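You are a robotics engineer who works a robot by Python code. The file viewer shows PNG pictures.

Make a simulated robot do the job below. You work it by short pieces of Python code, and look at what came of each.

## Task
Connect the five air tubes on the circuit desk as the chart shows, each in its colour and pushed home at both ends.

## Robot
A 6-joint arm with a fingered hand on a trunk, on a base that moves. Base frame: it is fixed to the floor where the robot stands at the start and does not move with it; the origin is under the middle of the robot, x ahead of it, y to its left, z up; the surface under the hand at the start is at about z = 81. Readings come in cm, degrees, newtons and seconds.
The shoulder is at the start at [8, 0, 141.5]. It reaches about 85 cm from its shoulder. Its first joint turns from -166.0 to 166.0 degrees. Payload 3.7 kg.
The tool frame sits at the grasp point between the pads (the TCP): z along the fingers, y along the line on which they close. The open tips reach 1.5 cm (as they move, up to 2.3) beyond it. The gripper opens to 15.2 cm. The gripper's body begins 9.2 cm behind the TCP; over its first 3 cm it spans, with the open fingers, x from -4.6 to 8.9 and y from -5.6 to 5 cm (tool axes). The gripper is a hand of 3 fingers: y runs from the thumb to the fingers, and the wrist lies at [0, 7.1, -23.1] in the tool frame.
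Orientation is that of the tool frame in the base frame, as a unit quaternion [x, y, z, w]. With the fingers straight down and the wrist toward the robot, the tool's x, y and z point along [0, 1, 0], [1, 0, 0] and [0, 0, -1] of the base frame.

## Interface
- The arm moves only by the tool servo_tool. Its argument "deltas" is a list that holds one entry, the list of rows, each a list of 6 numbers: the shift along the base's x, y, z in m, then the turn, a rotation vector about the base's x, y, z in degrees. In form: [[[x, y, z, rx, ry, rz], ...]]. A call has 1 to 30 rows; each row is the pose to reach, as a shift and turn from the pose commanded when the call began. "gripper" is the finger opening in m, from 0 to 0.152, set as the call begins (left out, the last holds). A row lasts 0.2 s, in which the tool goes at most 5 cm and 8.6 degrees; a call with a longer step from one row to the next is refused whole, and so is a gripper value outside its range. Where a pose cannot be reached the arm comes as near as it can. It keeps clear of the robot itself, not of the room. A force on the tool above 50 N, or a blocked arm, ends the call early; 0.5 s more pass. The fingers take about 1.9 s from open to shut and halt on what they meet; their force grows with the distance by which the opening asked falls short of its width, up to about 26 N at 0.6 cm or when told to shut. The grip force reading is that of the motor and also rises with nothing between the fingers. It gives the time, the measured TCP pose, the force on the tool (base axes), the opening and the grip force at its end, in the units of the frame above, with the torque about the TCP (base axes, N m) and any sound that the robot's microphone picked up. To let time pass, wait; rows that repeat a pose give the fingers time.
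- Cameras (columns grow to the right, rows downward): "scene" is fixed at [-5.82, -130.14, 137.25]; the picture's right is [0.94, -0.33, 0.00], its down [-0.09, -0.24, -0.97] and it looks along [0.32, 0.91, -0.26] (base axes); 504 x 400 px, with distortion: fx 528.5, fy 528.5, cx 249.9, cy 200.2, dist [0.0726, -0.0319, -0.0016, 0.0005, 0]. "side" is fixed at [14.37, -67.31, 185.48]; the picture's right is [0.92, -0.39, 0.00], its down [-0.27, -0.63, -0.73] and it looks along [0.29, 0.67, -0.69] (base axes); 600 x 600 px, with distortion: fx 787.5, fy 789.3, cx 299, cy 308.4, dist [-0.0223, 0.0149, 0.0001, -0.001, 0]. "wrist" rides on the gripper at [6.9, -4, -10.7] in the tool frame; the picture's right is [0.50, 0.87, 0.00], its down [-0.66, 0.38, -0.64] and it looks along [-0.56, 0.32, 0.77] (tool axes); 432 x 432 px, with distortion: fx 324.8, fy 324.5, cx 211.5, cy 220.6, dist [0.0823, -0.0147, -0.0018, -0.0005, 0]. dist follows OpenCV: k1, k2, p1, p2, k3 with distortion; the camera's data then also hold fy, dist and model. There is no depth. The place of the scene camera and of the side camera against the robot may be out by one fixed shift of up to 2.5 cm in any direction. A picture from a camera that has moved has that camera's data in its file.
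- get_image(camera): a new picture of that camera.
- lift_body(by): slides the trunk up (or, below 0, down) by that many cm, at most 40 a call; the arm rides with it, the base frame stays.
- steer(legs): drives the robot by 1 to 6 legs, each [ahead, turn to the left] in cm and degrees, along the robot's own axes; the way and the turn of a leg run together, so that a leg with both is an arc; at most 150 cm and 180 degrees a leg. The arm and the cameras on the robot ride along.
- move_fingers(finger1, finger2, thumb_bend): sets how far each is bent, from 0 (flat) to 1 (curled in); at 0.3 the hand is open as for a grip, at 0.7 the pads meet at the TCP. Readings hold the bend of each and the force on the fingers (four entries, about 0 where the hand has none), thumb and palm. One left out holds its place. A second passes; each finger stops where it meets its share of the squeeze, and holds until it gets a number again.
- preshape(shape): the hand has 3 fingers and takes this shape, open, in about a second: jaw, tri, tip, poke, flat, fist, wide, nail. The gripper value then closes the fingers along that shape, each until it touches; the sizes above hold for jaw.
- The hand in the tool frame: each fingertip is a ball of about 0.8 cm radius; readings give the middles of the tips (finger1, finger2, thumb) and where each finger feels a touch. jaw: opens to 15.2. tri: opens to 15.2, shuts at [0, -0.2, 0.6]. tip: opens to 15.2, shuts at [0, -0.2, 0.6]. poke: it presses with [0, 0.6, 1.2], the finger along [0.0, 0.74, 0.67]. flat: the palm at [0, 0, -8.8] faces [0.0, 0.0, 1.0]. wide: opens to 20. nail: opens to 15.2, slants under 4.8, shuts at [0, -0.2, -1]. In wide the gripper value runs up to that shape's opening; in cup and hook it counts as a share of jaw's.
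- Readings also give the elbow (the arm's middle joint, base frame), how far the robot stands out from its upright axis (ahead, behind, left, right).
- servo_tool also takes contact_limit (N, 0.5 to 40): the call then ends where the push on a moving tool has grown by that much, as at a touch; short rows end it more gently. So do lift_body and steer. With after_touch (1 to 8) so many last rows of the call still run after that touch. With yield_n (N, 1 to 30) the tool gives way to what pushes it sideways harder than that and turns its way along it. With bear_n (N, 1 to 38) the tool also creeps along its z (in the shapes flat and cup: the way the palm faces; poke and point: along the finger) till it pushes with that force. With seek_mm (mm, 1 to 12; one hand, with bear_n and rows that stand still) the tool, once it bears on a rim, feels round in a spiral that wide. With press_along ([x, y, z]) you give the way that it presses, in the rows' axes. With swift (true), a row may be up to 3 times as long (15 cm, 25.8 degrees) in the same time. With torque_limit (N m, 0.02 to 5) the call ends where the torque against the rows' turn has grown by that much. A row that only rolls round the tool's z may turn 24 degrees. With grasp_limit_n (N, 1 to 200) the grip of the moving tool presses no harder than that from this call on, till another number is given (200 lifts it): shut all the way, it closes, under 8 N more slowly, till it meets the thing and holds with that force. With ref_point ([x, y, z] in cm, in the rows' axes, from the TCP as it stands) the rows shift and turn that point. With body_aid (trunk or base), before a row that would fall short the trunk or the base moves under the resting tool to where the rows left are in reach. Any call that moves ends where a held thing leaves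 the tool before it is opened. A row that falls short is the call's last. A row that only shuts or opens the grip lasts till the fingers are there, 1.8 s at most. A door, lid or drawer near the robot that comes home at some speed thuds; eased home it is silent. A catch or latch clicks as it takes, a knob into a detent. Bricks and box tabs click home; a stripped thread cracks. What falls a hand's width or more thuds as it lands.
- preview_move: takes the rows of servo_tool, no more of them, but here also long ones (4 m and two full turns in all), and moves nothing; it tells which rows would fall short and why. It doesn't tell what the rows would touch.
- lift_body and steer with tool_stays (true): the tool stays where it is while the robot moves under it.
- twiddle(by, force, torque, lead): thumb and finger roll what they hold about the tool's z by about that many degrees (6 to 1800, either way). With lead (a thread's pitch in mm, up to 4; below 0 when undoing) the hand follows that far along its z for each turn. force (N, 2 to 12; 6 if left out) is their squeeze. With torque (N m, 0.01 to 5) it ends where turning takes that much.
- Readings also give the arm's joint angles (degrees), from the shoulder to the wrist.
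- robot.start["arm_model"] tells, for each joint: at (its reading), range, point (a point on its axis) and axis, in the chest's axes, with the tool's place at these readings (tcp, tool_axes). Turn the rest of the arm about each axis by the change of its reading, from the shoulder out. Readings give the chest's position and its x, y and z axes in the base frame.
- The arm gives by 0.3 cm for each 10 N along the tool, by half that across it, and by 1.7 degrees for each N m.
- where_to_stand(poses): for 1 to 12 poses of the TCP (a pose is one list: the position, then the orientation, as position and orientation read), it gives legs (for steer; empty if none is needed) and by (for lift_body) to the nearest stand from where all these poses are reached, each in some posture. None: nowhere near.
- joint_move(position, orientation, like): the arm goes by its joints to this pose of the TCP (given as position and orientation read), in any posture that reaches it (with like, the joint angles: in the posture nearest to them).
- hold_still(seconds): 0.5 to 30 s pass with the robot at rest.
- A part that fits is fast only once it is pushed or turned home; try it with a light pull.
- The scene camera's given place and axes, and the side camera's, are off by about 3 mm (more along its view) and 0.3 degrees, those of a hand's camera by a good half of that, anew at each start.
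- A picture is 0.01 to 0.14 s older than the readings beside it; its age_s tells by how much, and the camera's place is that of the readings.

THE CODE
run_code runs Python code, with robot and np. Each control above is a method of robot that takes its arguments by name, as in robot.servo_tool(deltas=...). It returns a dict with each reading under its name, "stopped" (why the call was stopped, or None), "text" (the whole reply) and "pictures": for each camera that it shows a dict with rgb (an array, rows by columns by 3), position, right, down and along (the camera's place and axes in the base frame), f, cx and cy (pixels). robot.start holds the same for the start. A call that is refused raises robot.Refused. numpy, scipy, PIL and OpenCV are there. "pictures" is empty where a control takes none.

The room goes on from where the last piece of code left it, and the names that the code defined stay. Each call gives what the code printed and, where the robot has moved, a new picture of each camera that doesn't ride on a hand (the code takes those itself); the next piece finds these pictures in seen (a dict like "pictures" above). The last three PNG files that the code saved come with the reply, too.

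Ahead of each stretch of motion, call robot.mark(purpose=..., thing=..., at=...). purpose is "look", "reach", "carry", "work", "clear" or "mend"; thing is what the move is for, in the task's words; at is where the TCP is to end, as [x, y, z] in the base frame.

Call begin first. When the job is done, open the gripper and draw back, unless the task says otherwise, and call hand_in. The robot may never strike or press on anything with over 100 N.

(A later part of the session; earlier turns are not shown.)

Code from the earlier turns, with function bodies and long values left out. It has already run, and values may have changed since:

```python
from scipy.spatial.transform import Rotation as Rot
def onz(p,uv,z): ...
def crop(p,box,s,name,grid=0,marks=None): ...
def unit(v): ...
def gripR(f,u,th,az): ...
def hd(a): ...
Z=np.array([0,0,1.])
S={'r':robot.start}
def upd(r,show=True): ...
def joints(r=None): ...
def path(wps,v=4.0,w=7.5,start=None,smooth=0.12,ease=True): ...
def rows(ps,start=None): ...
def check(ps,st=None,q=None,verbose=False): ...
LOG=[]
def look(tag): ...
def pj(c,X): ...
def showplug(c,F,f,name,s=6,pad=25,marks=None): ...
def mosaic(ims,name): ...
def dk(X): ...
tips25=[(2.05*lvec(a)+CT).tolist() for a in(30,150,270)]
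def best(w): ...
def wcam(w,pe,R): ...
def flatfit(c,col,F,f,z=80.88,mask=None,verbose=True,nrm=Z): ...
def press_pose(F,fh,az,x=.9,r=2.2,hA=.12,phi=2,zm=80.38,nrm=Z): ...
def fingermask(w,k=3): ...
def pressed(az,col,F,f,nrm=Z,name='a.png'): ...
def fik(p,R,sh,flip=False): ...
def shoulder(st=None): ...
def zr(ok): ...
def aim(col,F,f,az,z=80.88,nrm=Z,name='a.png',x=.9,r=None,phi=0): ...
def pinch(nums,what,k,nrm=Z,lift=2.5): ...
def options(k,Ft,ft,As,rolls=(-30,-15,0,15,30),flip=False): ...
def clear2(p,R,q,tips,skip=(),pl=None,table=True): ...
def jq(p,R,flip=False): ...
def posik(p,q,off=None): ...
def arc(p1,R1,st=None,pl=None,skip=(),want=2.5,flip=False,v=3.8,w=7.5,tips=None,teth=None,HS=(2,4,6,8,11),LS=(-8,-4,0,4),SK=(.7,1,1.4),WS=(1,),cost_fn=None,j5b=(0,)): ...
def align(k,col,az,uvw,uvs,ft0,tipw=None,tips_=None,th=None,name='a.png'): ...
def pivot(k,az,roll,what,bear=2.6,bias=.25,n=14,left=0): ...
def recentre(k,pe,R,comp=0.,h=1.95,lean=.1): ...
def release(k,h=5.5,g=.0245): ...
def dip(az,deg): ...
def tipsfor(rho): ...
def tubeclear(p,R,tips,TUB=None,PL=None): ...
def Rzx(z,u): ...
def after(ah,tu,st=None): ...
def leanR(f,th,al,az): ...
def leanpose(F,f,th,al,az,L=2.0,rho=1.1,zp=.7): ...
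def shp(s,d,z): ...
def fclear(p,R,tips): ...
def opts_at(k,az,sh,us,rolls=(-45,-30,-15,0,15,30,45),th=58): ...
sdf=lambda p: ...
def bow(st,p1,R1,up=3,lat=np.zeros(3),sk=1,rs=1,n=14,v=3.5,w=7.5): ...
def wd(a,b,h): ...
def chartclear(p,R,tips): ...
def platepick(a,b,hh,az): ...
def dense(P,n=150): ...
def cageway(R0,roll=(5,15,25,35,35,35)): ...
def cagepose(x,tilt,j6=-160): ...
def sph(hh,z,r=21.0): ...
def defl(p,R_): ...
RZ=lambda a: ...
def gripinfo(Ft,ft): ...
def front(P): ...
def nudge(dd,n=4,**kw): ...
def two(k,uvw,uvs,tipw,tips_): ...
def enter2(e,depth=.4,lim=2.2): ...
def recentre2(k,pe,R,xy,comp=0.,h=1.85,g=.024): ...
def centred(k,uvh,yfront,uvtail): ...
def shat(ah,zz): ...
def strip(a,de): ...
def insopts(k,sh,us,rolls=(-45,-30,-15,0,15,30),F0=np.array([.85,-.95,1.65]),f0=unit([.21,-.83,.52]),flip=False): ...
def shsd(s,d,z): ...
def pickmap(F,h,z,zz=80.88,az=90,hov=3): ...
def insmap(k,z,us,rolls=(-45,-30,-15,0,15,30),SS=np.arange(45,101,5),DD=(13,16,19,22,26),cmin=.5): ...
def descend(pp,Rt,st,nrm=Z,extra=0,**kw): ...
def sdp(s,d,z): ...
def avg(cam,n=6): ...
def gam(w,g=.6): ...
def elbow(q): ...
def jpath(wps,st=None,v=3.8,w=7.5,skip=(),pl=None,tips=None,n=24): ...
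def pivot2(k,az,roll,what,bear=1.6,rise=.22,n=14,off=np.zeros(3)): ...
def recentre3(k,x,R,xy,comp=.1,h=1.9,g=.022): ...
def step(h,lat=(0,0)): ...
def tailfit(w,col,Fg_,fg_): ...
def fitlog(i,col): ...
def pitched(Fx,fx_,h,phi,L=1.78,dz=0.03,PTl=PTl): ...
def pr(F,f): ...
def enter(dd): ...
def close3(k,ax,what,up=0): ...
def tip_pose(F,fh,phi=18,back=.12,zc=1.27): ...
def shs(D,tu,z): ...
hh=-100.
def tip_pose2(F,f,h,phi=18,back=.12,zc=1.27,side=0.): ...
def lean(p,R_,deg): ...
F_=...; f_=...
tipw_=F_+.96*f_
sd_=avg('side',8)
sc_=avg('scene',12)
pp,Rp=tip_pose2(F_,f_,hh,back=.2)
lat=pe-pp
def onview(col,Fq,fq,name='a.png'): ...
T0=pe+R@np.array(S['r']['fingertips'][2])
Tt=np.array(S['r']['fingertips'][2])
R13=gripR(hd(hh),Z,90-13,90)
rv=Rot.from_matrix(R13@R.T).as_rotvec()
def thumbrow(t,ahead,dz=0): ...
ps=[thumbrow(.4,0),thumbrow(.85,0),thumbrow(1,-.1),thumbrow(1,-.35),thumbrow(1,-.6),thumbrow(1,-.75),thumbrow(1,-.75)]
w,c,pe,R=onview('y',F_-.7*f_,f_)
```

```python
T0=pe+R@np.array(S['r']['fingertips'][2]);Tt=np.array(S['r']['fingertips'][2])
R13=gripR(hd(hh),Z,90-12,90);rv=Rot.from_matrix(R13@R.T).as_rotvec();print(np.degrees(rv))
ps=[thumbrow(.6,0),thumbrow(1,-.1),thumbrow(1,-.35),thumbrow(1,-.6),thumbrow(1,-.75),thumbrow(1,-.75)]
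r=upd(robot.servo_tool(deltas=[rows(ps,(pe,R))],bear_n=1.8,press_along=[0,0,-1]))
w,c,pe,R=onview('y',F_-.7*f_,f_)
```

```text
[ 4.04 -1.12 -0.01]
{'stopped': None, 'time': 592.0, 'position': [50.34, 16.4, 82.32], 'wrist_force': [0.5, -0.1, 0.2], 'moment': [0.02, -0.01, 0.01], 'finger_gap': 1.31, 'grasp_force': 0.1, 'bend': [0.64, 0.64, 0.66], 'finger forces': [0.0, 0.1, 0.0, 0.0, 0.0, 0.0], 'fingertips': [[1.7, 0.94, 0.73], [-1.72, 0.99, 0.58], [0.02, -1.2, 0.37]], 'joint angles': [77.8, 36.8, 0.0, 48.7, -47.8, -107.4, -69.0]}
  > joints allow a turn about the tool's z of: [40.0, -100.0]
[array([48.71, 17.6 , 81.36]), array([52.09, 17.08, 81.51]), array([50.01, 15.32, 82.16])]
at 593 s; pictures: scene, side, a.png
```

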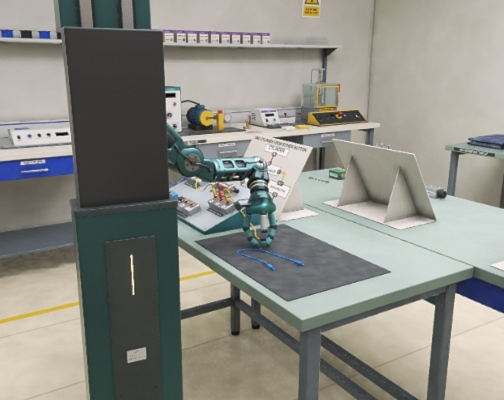

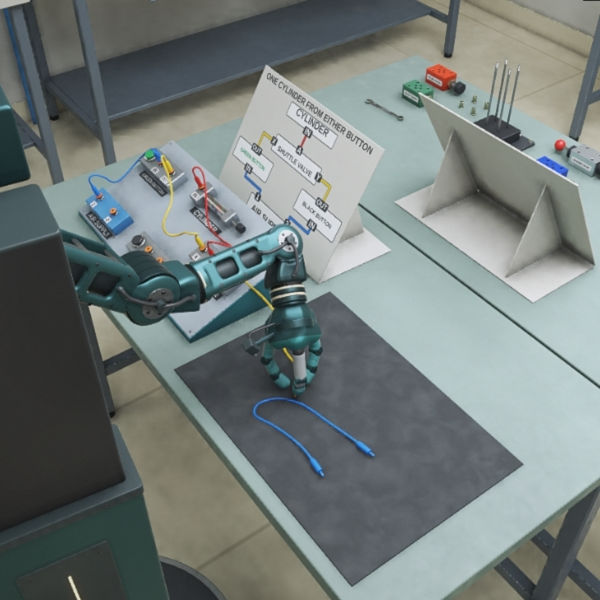

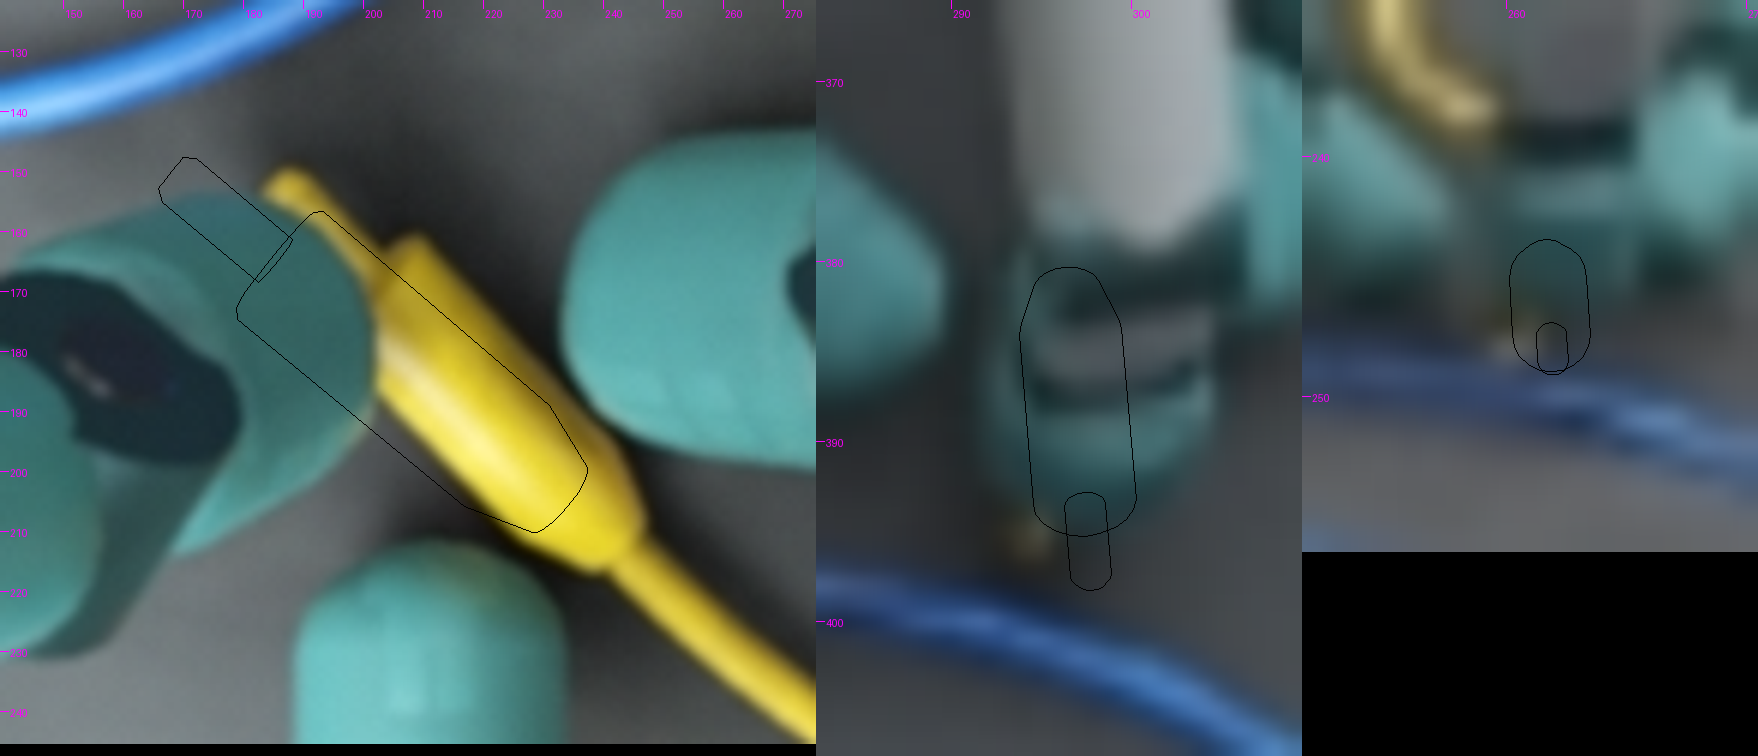

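```python
F_,f_=flatfit(c,'y',F_-1.15*f_-.5*np.cross(Z,f_),hd(-116),80.88,fingermask(w,4))
print(R.T@(F_-pe),R.T@f_);print(joints())
sd_=avg('side',8);sc_=avg('scene',12)
mosaic([showplug(c,F_,f_,None,6,25),showplug(sd_,F_,f_,None,18,10),showplug(sc_,F_,f_,None,24,8)],'a.png')
for h in (-100,-104,-108):
  for phi in (10,12):
    pp,Rp=tip_pose2(F_,f_,h,phi=phi,zc=1.05);print(h,phi,fik(pp-.1*Z,Rp,shoulder()[None]).round(),fik(pp+2*Z,Rp,shoulder()[None]).round())
```

```text
F [49.68 15.57 80.88] f [-47.   -88.27  -0.35] head -118.0 rms 0.66 {}
[ 0.4  -0.75  1.58] [ 0.31 -0.93  0.2 ]
[  77.8   36.8   48.7  -47.8 -107.4  -69. ]
-100 10 [[ -16.   36.   52.  -46. -108.  -70.]] [[ -16.   35.   58.  -48. -112.  -74.]]
-100 12 [[ -17.   37.   48.  -47. -108.  -69.]] [[ -17.   36.   55.  -49. -112.  -73.]]
-104 10 [[ -16.   38.   48.  -45. -109.  -66.]] [[ -16.   37.   54.  -46. -113.  -70.]]
-104 12 [[ -17.   39.   44.  -46. -109.  -64.]] [[ -17.   38.   51.  -47. -113.  -69.]]
-108 10 [[ -15.   40.   43.  -43. -110.  -62.]] [[ -15.   39.   50.  -45. -114.  -66.]]
-108 12 [[ -16.   42.   38.  -44. -109.  -60.]] [[ -16.   40.   47.  -46. -114.  -65.]]
at 593 s; pictures: a.png
```

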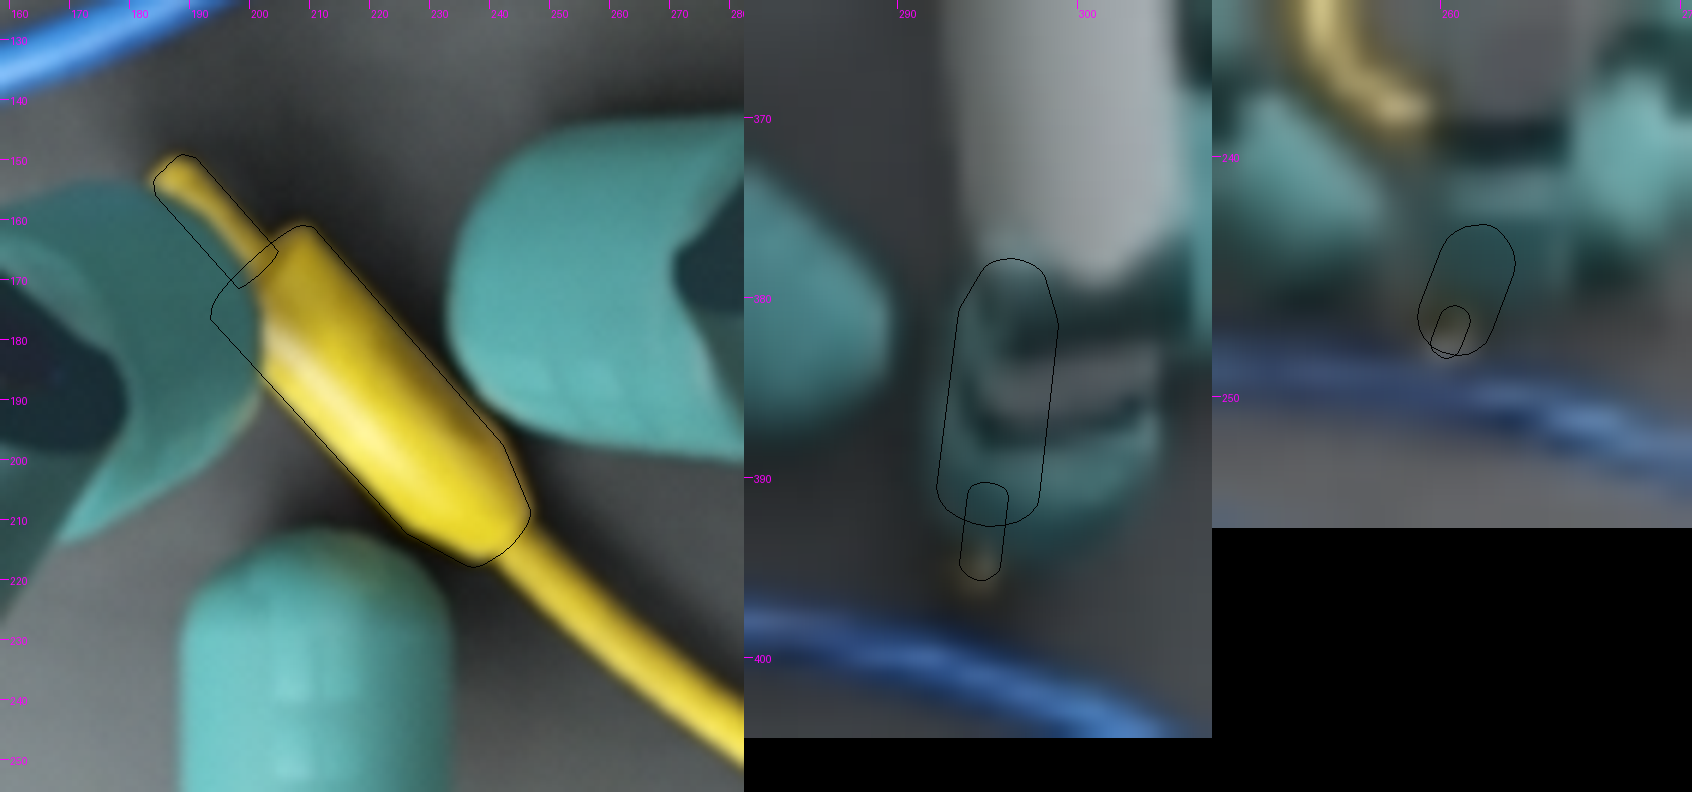

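```python
hh=-106.
pp,Rp=tip_pose2(F_,f_,hh,phi=11.5,zc=1.05,back=.22);print(pp-pe)
rv=Rot.from_matrix(Rp@R.T).as_rotvec();top=pp+.42*Z
ps=[(pe+(top-pe)*np.array([a,a,b]),Rot.from_rotvec(rv*a).as_matrix()@R) for a,b in ((.1,.7),(.55,1),(.9,1),(1,1))];check(ps)
robot.mark(purpose='reach',thing='second yellow tube, second plug',at=pp.tolist())
r=upd(robot.servo_tool(deltas=[rows(ps,(pe,R))]))
w,c,pe,R=onview('y',F_,f_)
F2,f2=flatfit(c,'y',F_,f_,80.88,fingermask(w,4));T=pe+R@np.array([0,-1.33,.6]);print('thumb ahead %.2f left %.2f'%((T-F2)@f2,(T-F2)@np.cross(Z,f2)),pj(sd_,T))
```

```text
[-0.07  0.61  0.  ]
rows 4 worst 0.0 maxstep 3.0 min [  78.   37.   44.  -48. -110.  -69.] max [  78.   40.   49.  -45. -107.  -64.] end [  78.   40.   44.  -45. -110.  -64.]
{'stopped': None, 'time': 593.6, 'position': [50.3, 17.1, 82.89], 'wrist_force': [-0.4, 0.0, 0.0], 'moment': [0.0, 0.01, 0.0], 'finger_gap': 1.44, 'grasp_force': 0.1, 'bend': [0.64, 0.64, 0.67], 'finger forces': [0.0, 0.1, 0.1, 0.0, 0.1, 0.1], 'fingertips': [[1.7, 0.94, 0.73], [-1.72, 0.99, 0.58], [-0.02, -1.3, 0.6]], 'joint angles': [77.9, 40.3, 0.0, 43.0, -45.0, -110.2, -63.3]}
  > joints allow a turn about the tool's z of: [30.0, -100.0]
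[array([48.87, 18.34, 81.85]), array([52.18, 17.48, 81.99]), array([49.93, 15.78, 82.43])]
F [49.72 15.59 80.88] f [-47.17 -88.18  -0.22] head -118.1 rms 0.56 {}
thumb ahead -0.24 left 0.08 [[295.79 384.05]]
at 594 s; pictures: scene, side, a.png
```

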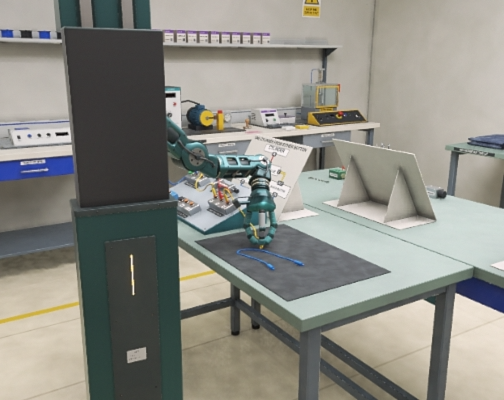

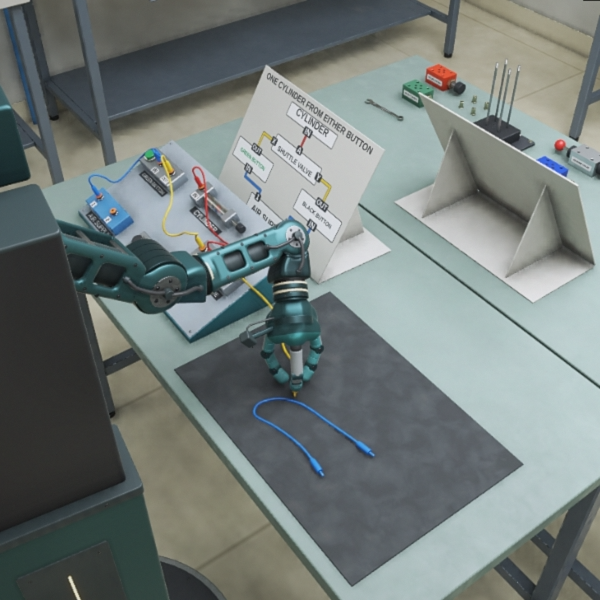

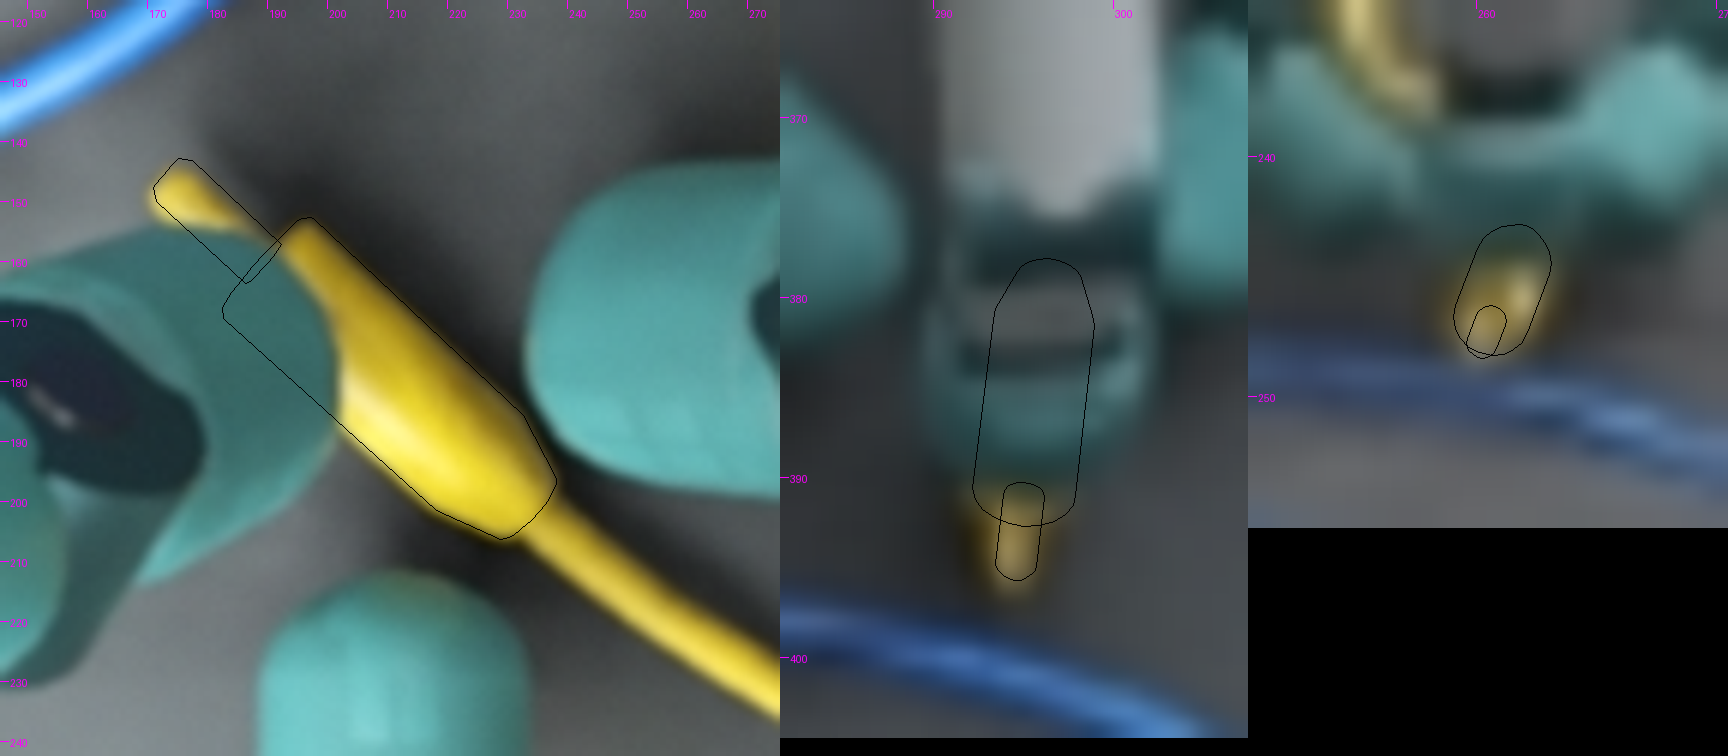

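```python
F_,f_=F2,f2;lf=np.cross(Z,f_);sft=-.12*lf
rw=[[*((sft*a+Z*h)/100).tolist(),0,0,0] for a,h in ((1,-.1),(1,-.3),(1,-.45),(1,-.58),(1,-.7),(1,-.8))]
r=upd(robot.servo_tool(deltas=[rw],contact_limit=1.5))
w,c,pe,R=onview('y',F_,f_)
```

```text
{'stopped': "stopped in row 5: the force on the tool changed by as much as was asked; the commanded pose now lies on the row's line, as far along as the tool got", 'time': 595.0, 'position': [49.88, 17.21, 82.48], 'wrist_force': [0.7, 1.4, 0.5], 'moment': [0.0, -0.01, 0.02], 'finger_gap': 1.55, 'grasp_force': 0.0, 'bend': [0.64, 0.64, 0.67], 'finger forces': [0.0, 0.0, 0.1, 0.0, 1.0, 0.1], 'fingertips': [[1.7, 0.94, 0.73], [-1.72, 0.99, 0.58], [0.02, -1.54, 0.74]], 'joint angles': [77.7, 40.0, 0.0, 42.7, -44.8, -109.9, -62.8]}
  > touch: [-, -, [-0.08, -1.3, 1.41]]
  > joints allow a turn about the tool's z of: [30.0, -100.0]
  > stopped in row 5: the force on the tool changed by as much as was asked; the commanded pose now lies on the row's line, as far along as the tool got
[array([48.57, 18.51, 81.45]), array([51.88, 17.65, 81.59]), array([49.52, 15.71, 81.94])]
at 595 s; pictures: scene, side, a.png
```

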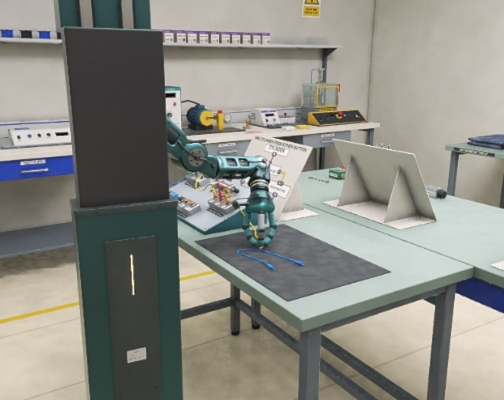

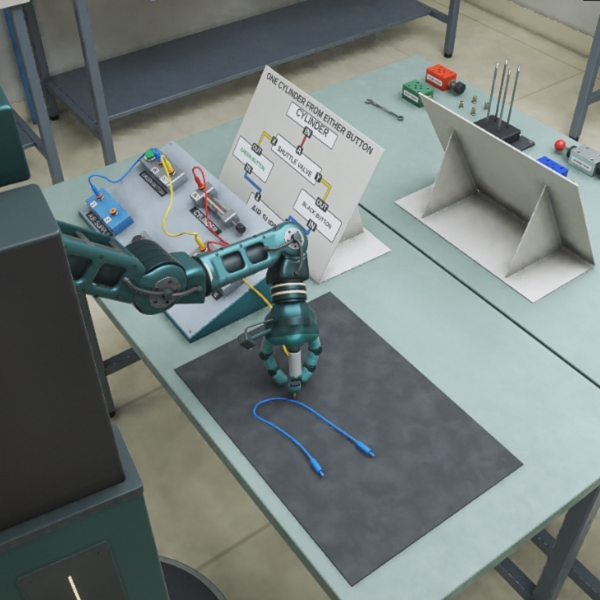

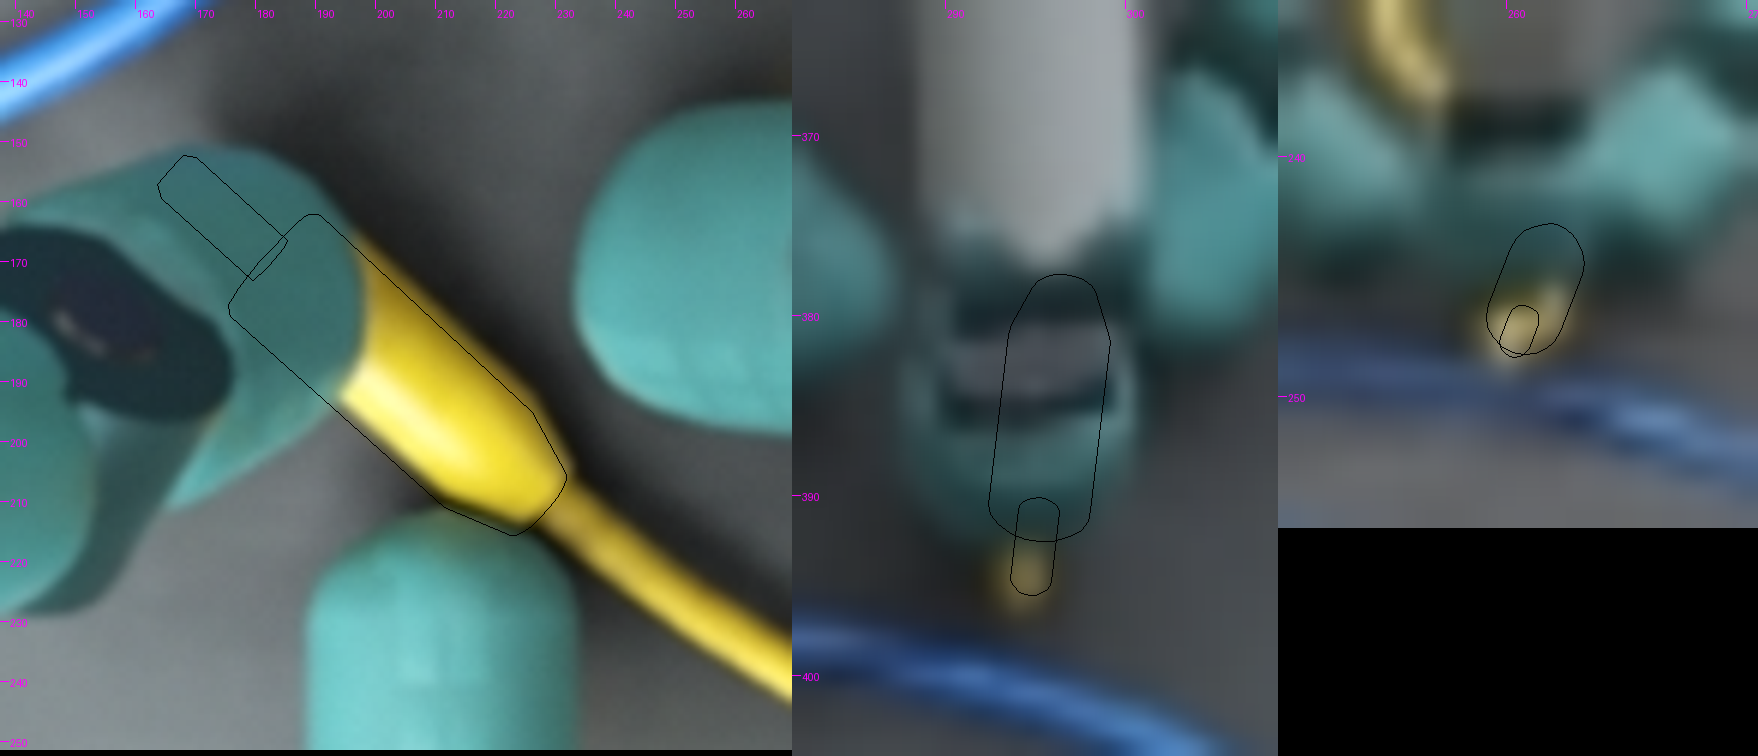

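```python
rw=[[*((f_*.42*t+lf*.13*t+Z*h)/100).tolist(),0,0,0] for t,h in ((.15,-.04),(.5,-.06),(.85,-.06),(1,-.06))]
r=upd(robot.servo_tool(deltas=[rw]))
w=look('tipped');pe,R=best(w)
ftp=unit(f_*np.cos(np.radians(18))-Z*np.sin(np.radians(18)))
w,c,pe,R=onview('y',F_+.2*f_,ftp)
```

```text
{'stopped': None, 'time': 596.7, 'position': [49.92, 16.77, 82.17], 'wrist_force': [0.2, 0.2, 0.6], 'moment': [0.0, -0.02, 0.03], 'finger_gap': 1.59, 'grasp_force': 0.1, 'bend': [0.64, 0.64, 0.67], 'finger forces': [0.0, 0.1, 0.1, 0.0, 0.2, 0.0], 'fingertips': [[1.7, 0.94, 0.73], [-1.72, 0.99, 0.58], [0.02, -1.54, 0.74]], 'joint angles': [78.2, 39.2, 0.0, 44.0, -45.1, -109.9, -63.5]}
  > joints allow a turn about the tool's z of: [30.0, -100.0]
[array([48.43, 18.01, 81.25]), array([51.74, 17.15, 81.39]), array([49.38, 15.21, 81.74])]
at 597 s; pictures: scene, side, a.png
```

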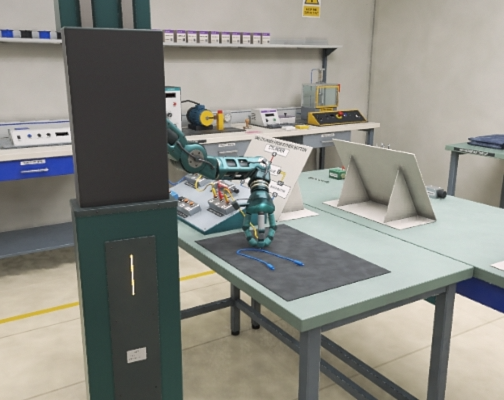

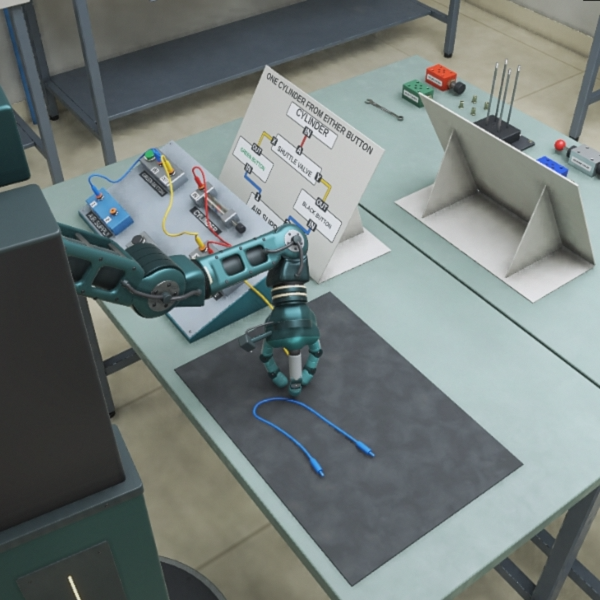

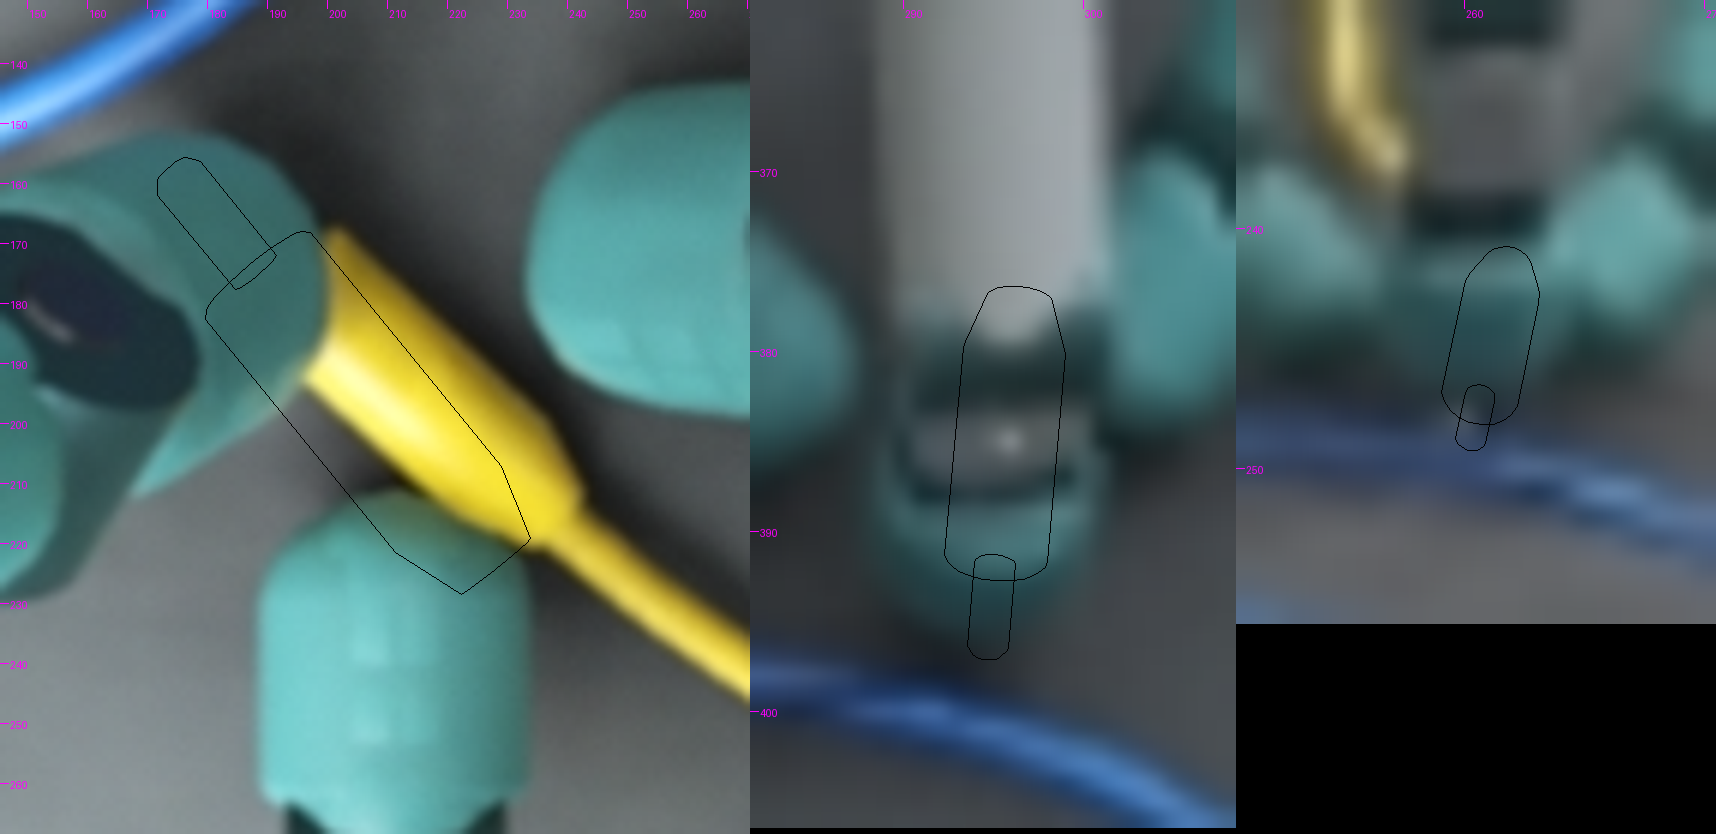

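```python
F_,f_=flatfit(c,'y',F_,f_,80.88,fingermask(w,4));showplug(c,F_,f_,'a.png',6,25)
hp=np.degrees(np.arctan2(f_[1],f_[0]))
for dz in (0,2,4):
    sh=shoulder();sh[2]+=dz
    pp,Rp=press_pose(F_,f_,90,x=.93,r=2.07,phi=-1);print(dz,fik(pp-.35*Z,Rp,sh[None]).round(),fik(pp+1.5*Z,Rp,sh[None]).round())
print(pp,pe,[np.round(pp+Rp@t,2) for t in np.array(tips25)])
for uv in ((150,146),(160,141),(172,135),(182,130)): print(onz(c,uv,80.6).round(2))
```

```text
F [49.59 15.74 80.88] f [-48.44 -87.48  -0.11] head -119.0 rms 0.66 {}
0 [[ -10.   36.   55.  -32. -113.  -58.]] [[ -10.   35.   59.  -33. -117.  -61.]]
2 [[ -10.   36.   48.  -31. -109.  -55.]] [[ -10.   36.   54.  -32. -113.  -58.]]
4 [[ -10.   38.   40.  -30. -104.  -52.]] [[ -10.   37.   48.  -31. -108.  -55.]]
[50.14 16.73 82.17] [49.86 16.8  82.16] [array([49.08, 18.5 , 81.57]), array([52.19, 16.78, 81.57]), array([49.15, 14.95, 81.51])]
[49.   13.48 80.6 ]
[48.64 13.87 80.6 ]
[48.21 14.33 80.6 ]
[47.86 14.7  80.6 ]
at 597 s; pictures: a.png
```

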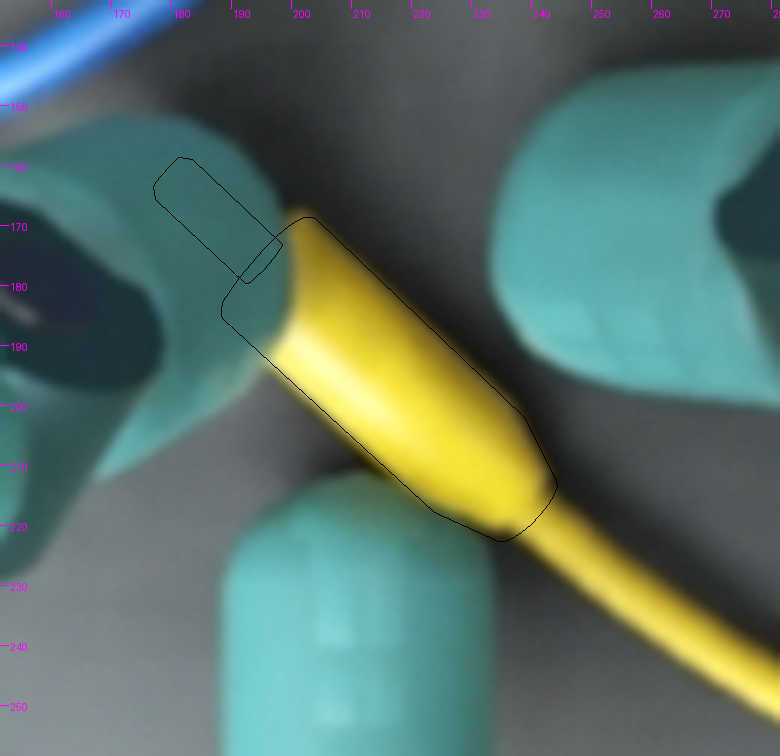

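```python
robot.mark(purpose='mend',thing='second yellow tube, second plug',at=pp.tolist())
r=upd(robot.lift_body(by=3.3),False)
w=look('up');st_=best(w)
ps=path([(pp+1.5*Z,Rp)],v=1.2,w=5,start=st_);check(ps)
r=upd(robot.servo_tool(deltas=[rows(ps,st_)],gripper=.0245,grasp_limit_n=22))
F_,f_,pp_,Rt,st_=aim('y',F_,f_,90,z=80.88,phi=-1,x=.93,r=2.07)
pe,R=st_;sd_=avg('side',8);T=pe+R@np.array([0,-2.07,.62]);print(pj(sd_,T),pj(sd_,np.array([F_+.96*f_,F_])))
crop(gam(sd_,.8),(275,365,315,405),22,'b.png',2,marks=pj(sd_,np.array([T,F_+.96*f_,F_])))
```

```text
rows 6 worst 0.01 maxstep 3.0 min [  78.   36.   44.  -45. -111.  -64.] max [  84.   39.   51.  -31. -110.  -56.] end [  84.   36.   51.  -31. -110.  -56.]
{'stopped': None, 'time': 599.5, 'position': [50.11, 16.78, 84.06], 'wrist_force': [0.3, 0.2, -0.7], 'moment': [0.0, 0.01, 0.0], 'finger_gap': 2.41, 'grasp_force': 0.1, 'bend': [0.63, 0.63, 0.63], 'finger forces': [0.0, 0.0, 0.2, 0.0, 0.0, 0.1], 'fingertips': [[1.81, 0.93, 0.74], [-1.79, 0.97, 0.61], [0.01, -2.13, 0.63]], 'joint angles': [84.5, 36.1, 0.0, 51.2, -31.2, -110.8, -56.5]}
  > joints allow a turn about the tool's z of: [230.0, -110.0]
F [49.61 15.71 80.88] f [-49.81 -86.71  -0.07] head -119.9 rms 0.51 {}
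shift [ 0.01 -0.14 -1.77] turn [-0.56  0.05 -0.99]
[[293.53 385.09]] [[293.74 394.74]
 [294.4  390.6 ]]
at 600 s; pictures: scene, side, a.png, b.png
```

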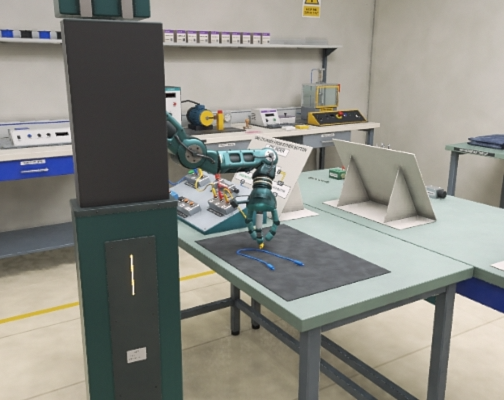

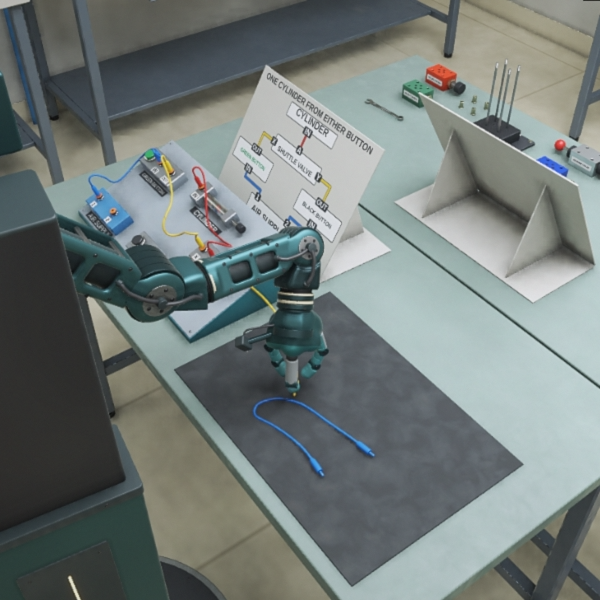

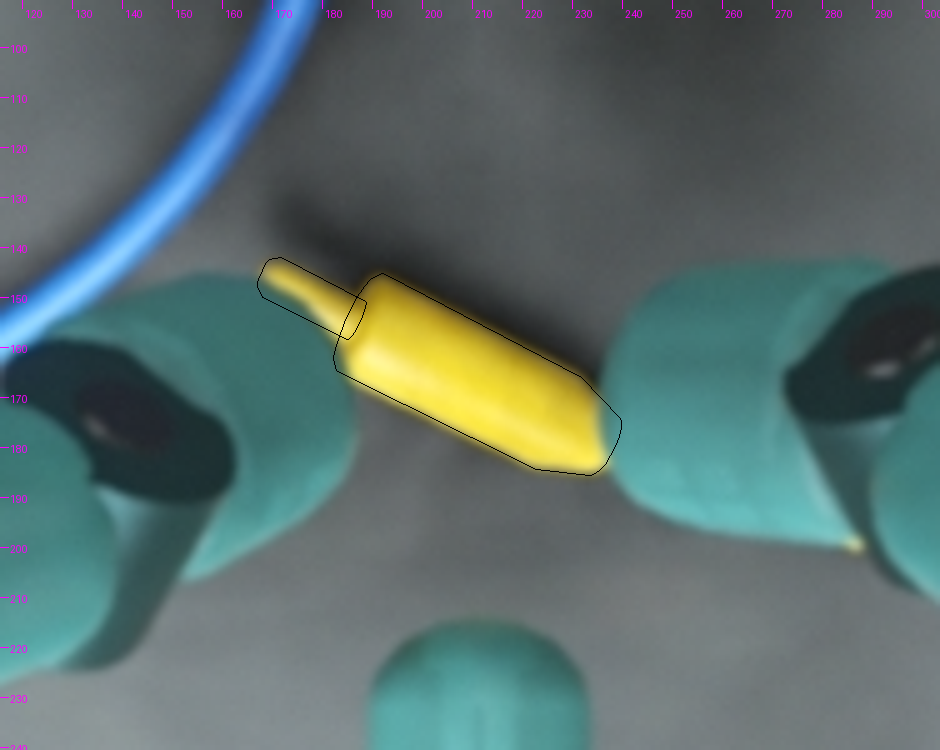

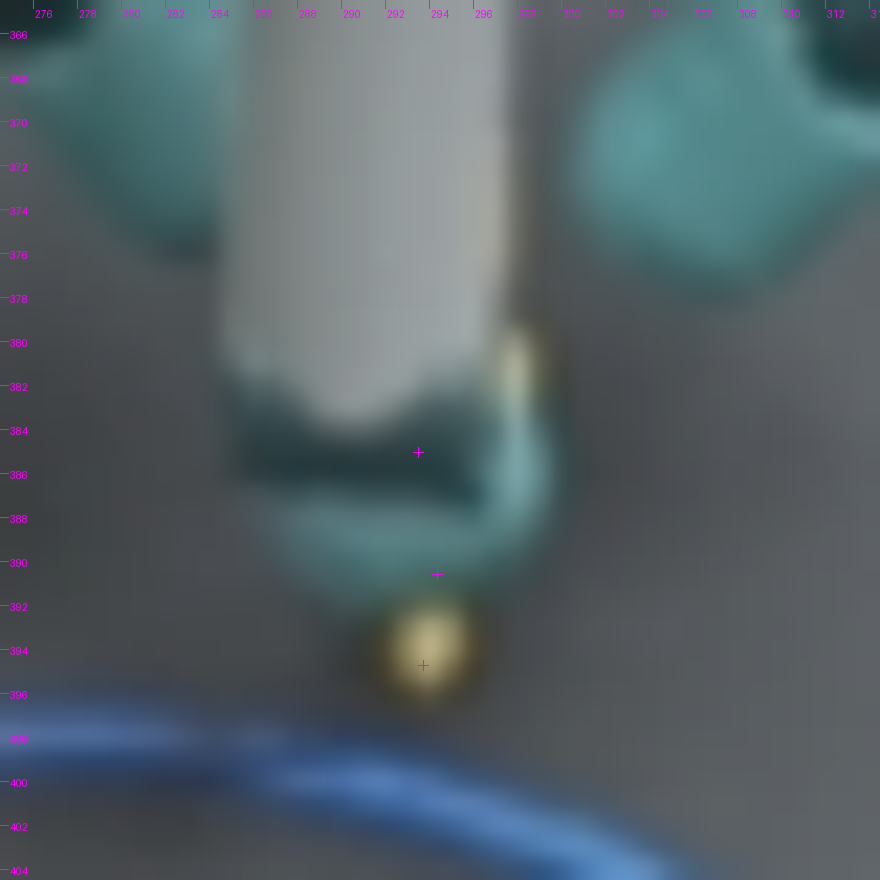

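```python
h0=(pe-pp_)[2];lat=pe-pp_;lat[2]=0
ps=[(pp_+lat*t+Z*h,Rt) for t,h in ((.3,1.35),(0,.9),(0,.55),(0,.3),(0,.1),(0,-.08),(0,-.22),(0,-.35),(0,-.48),(0,-.6))]
r=upd(robot.servo_tool(deltas=[rows(ps,st_)],contact_limit=2.4))
pressed(90,'y',F_,f_)
pe,R=best(LOG[-1]);print([np.round(pe+R@t,2) for t in np.array(r['fingertips'])])
```

```text
{'stopped': "stopped in row 8: the force on the tool changed by as much as was asked; the commanded pose now lies on the row's line, as far along as the tool got", 'time': 601.6, 'position': [50.2, 16.5, 82.08], 'wrist_force': [-1.0, -1.3, 2.1], 'moment': [-0.06, 0.03, 0.0], 'finger_gap': 2.35, 'grasp_force': 0.1, 'bend': [0.63, 0.63, 0.64], 'finger forces': [0.0, 0.1, 0.0, 0.0, 2.3, 0.1], 'fingertips': [[1.81, 0.93, 0.74], [-1.79, 0.97, 0.61], [0.01, -2.13, 0.63]], 'joint angles': [84.4, 38.0, 0.0, 43.1, -30.6, -106.3, -51.7]}
  > touch: [-, -, [-0.03, -1.93, 1.19]]
  > joints allow a turn about the tool's z of: [30.0, -110.0]
  > stopped in row 8: the force on the tool changed by as much as was asked; the commanded pose now lies on the row's line, as far along as the tool got
moved 0.17 -0.05 yaw 1.7
  ahead -2.16 left -1.73 h 0.86
  ahead -2.19 left 1.86 h 1.02
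  ahead 0.91 left 0.05 h 0.94
[array([49.06, 18.33, 81.29]), array([52.2 , 16.55, 81.45]), array([49.08, 14.78, 81.37])]
at 602 s; pictures: scene, side, a.png
```

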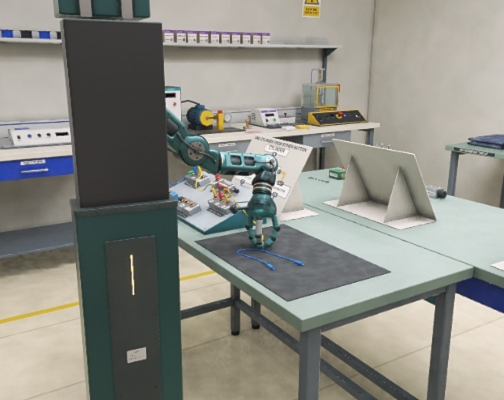

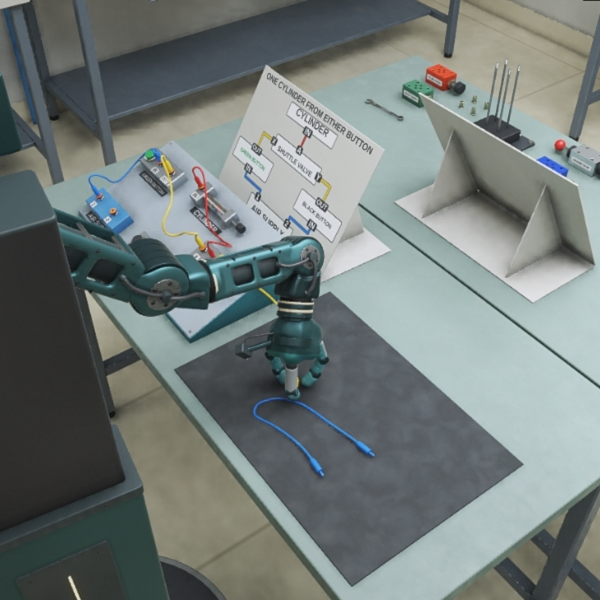

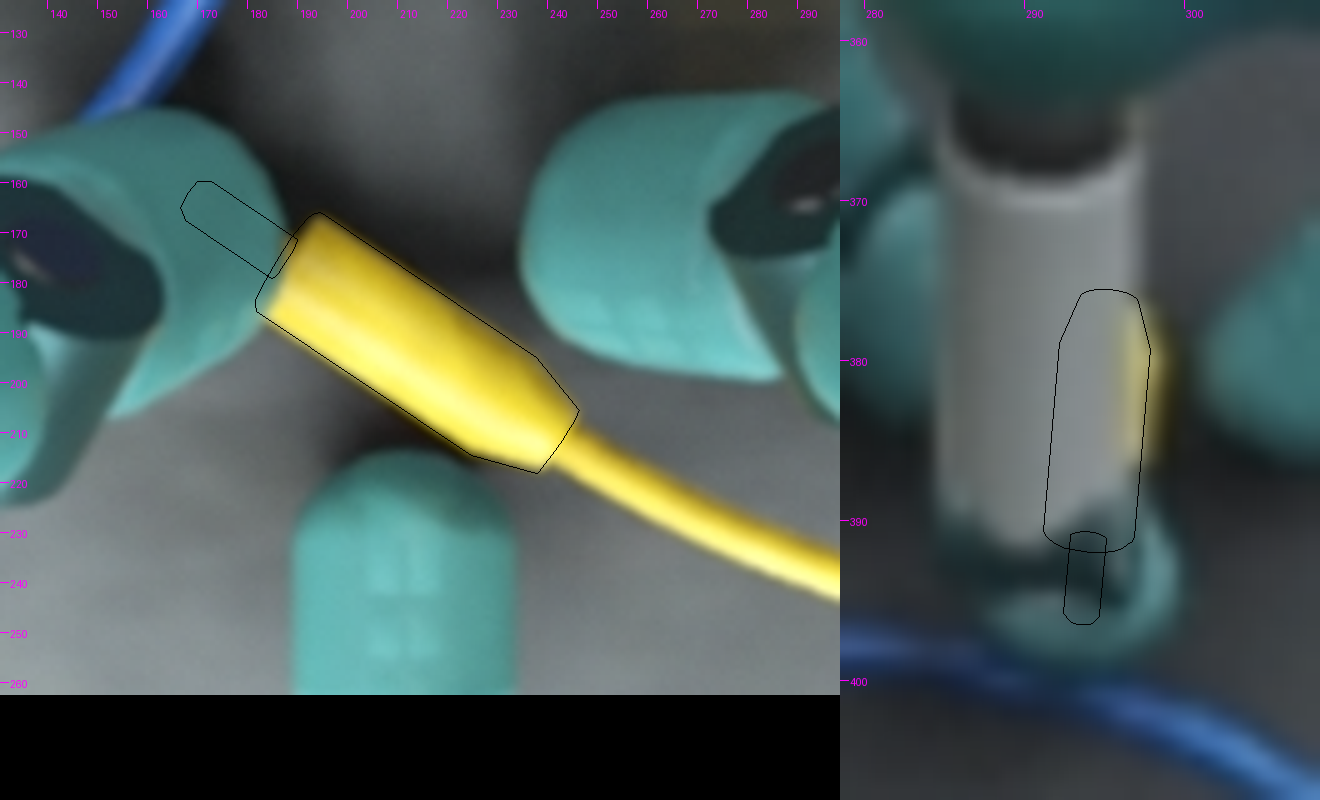

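```python
r=upd(robot.move_fingers(finger1=.683,finger2=.703))
crop(look('pinched'),(150,120,290,260),5,'b.png',10)
```

```text
{'stopped': None, 'time': 603.0, 'position': [50.2, 16.53, 82.1], 'wrist_force': [0.5, -0.7, 2.3], 'moment': [-0.04, 0.02, -0.04], 'finger_gap': 1.47, 'grasp_force': 7.4, 'bend': [0.67, 0.67, 0.64], 'finger forces': [6.0, 6.9, 0.0, 0.1, 2.5, 0.0], 'fingertips': [[1.16, 0.71, 0.77], [-1.0, 0.57, 0.73], [0.01, -2.13, 0.63]], 'joint angles': [84.4, 38.0, 0.0, 43.1, -30.6, -106.2, -51.8]}
  > mean force: [-0.5, -0.56, 2.19]
  > touch: [[0.55, 0.62, 0.65], [-0.51, 0.47, 0.75], [0.02, -1.79, 1.25]]
at 603 s; pictures: scene, side, b.png
```

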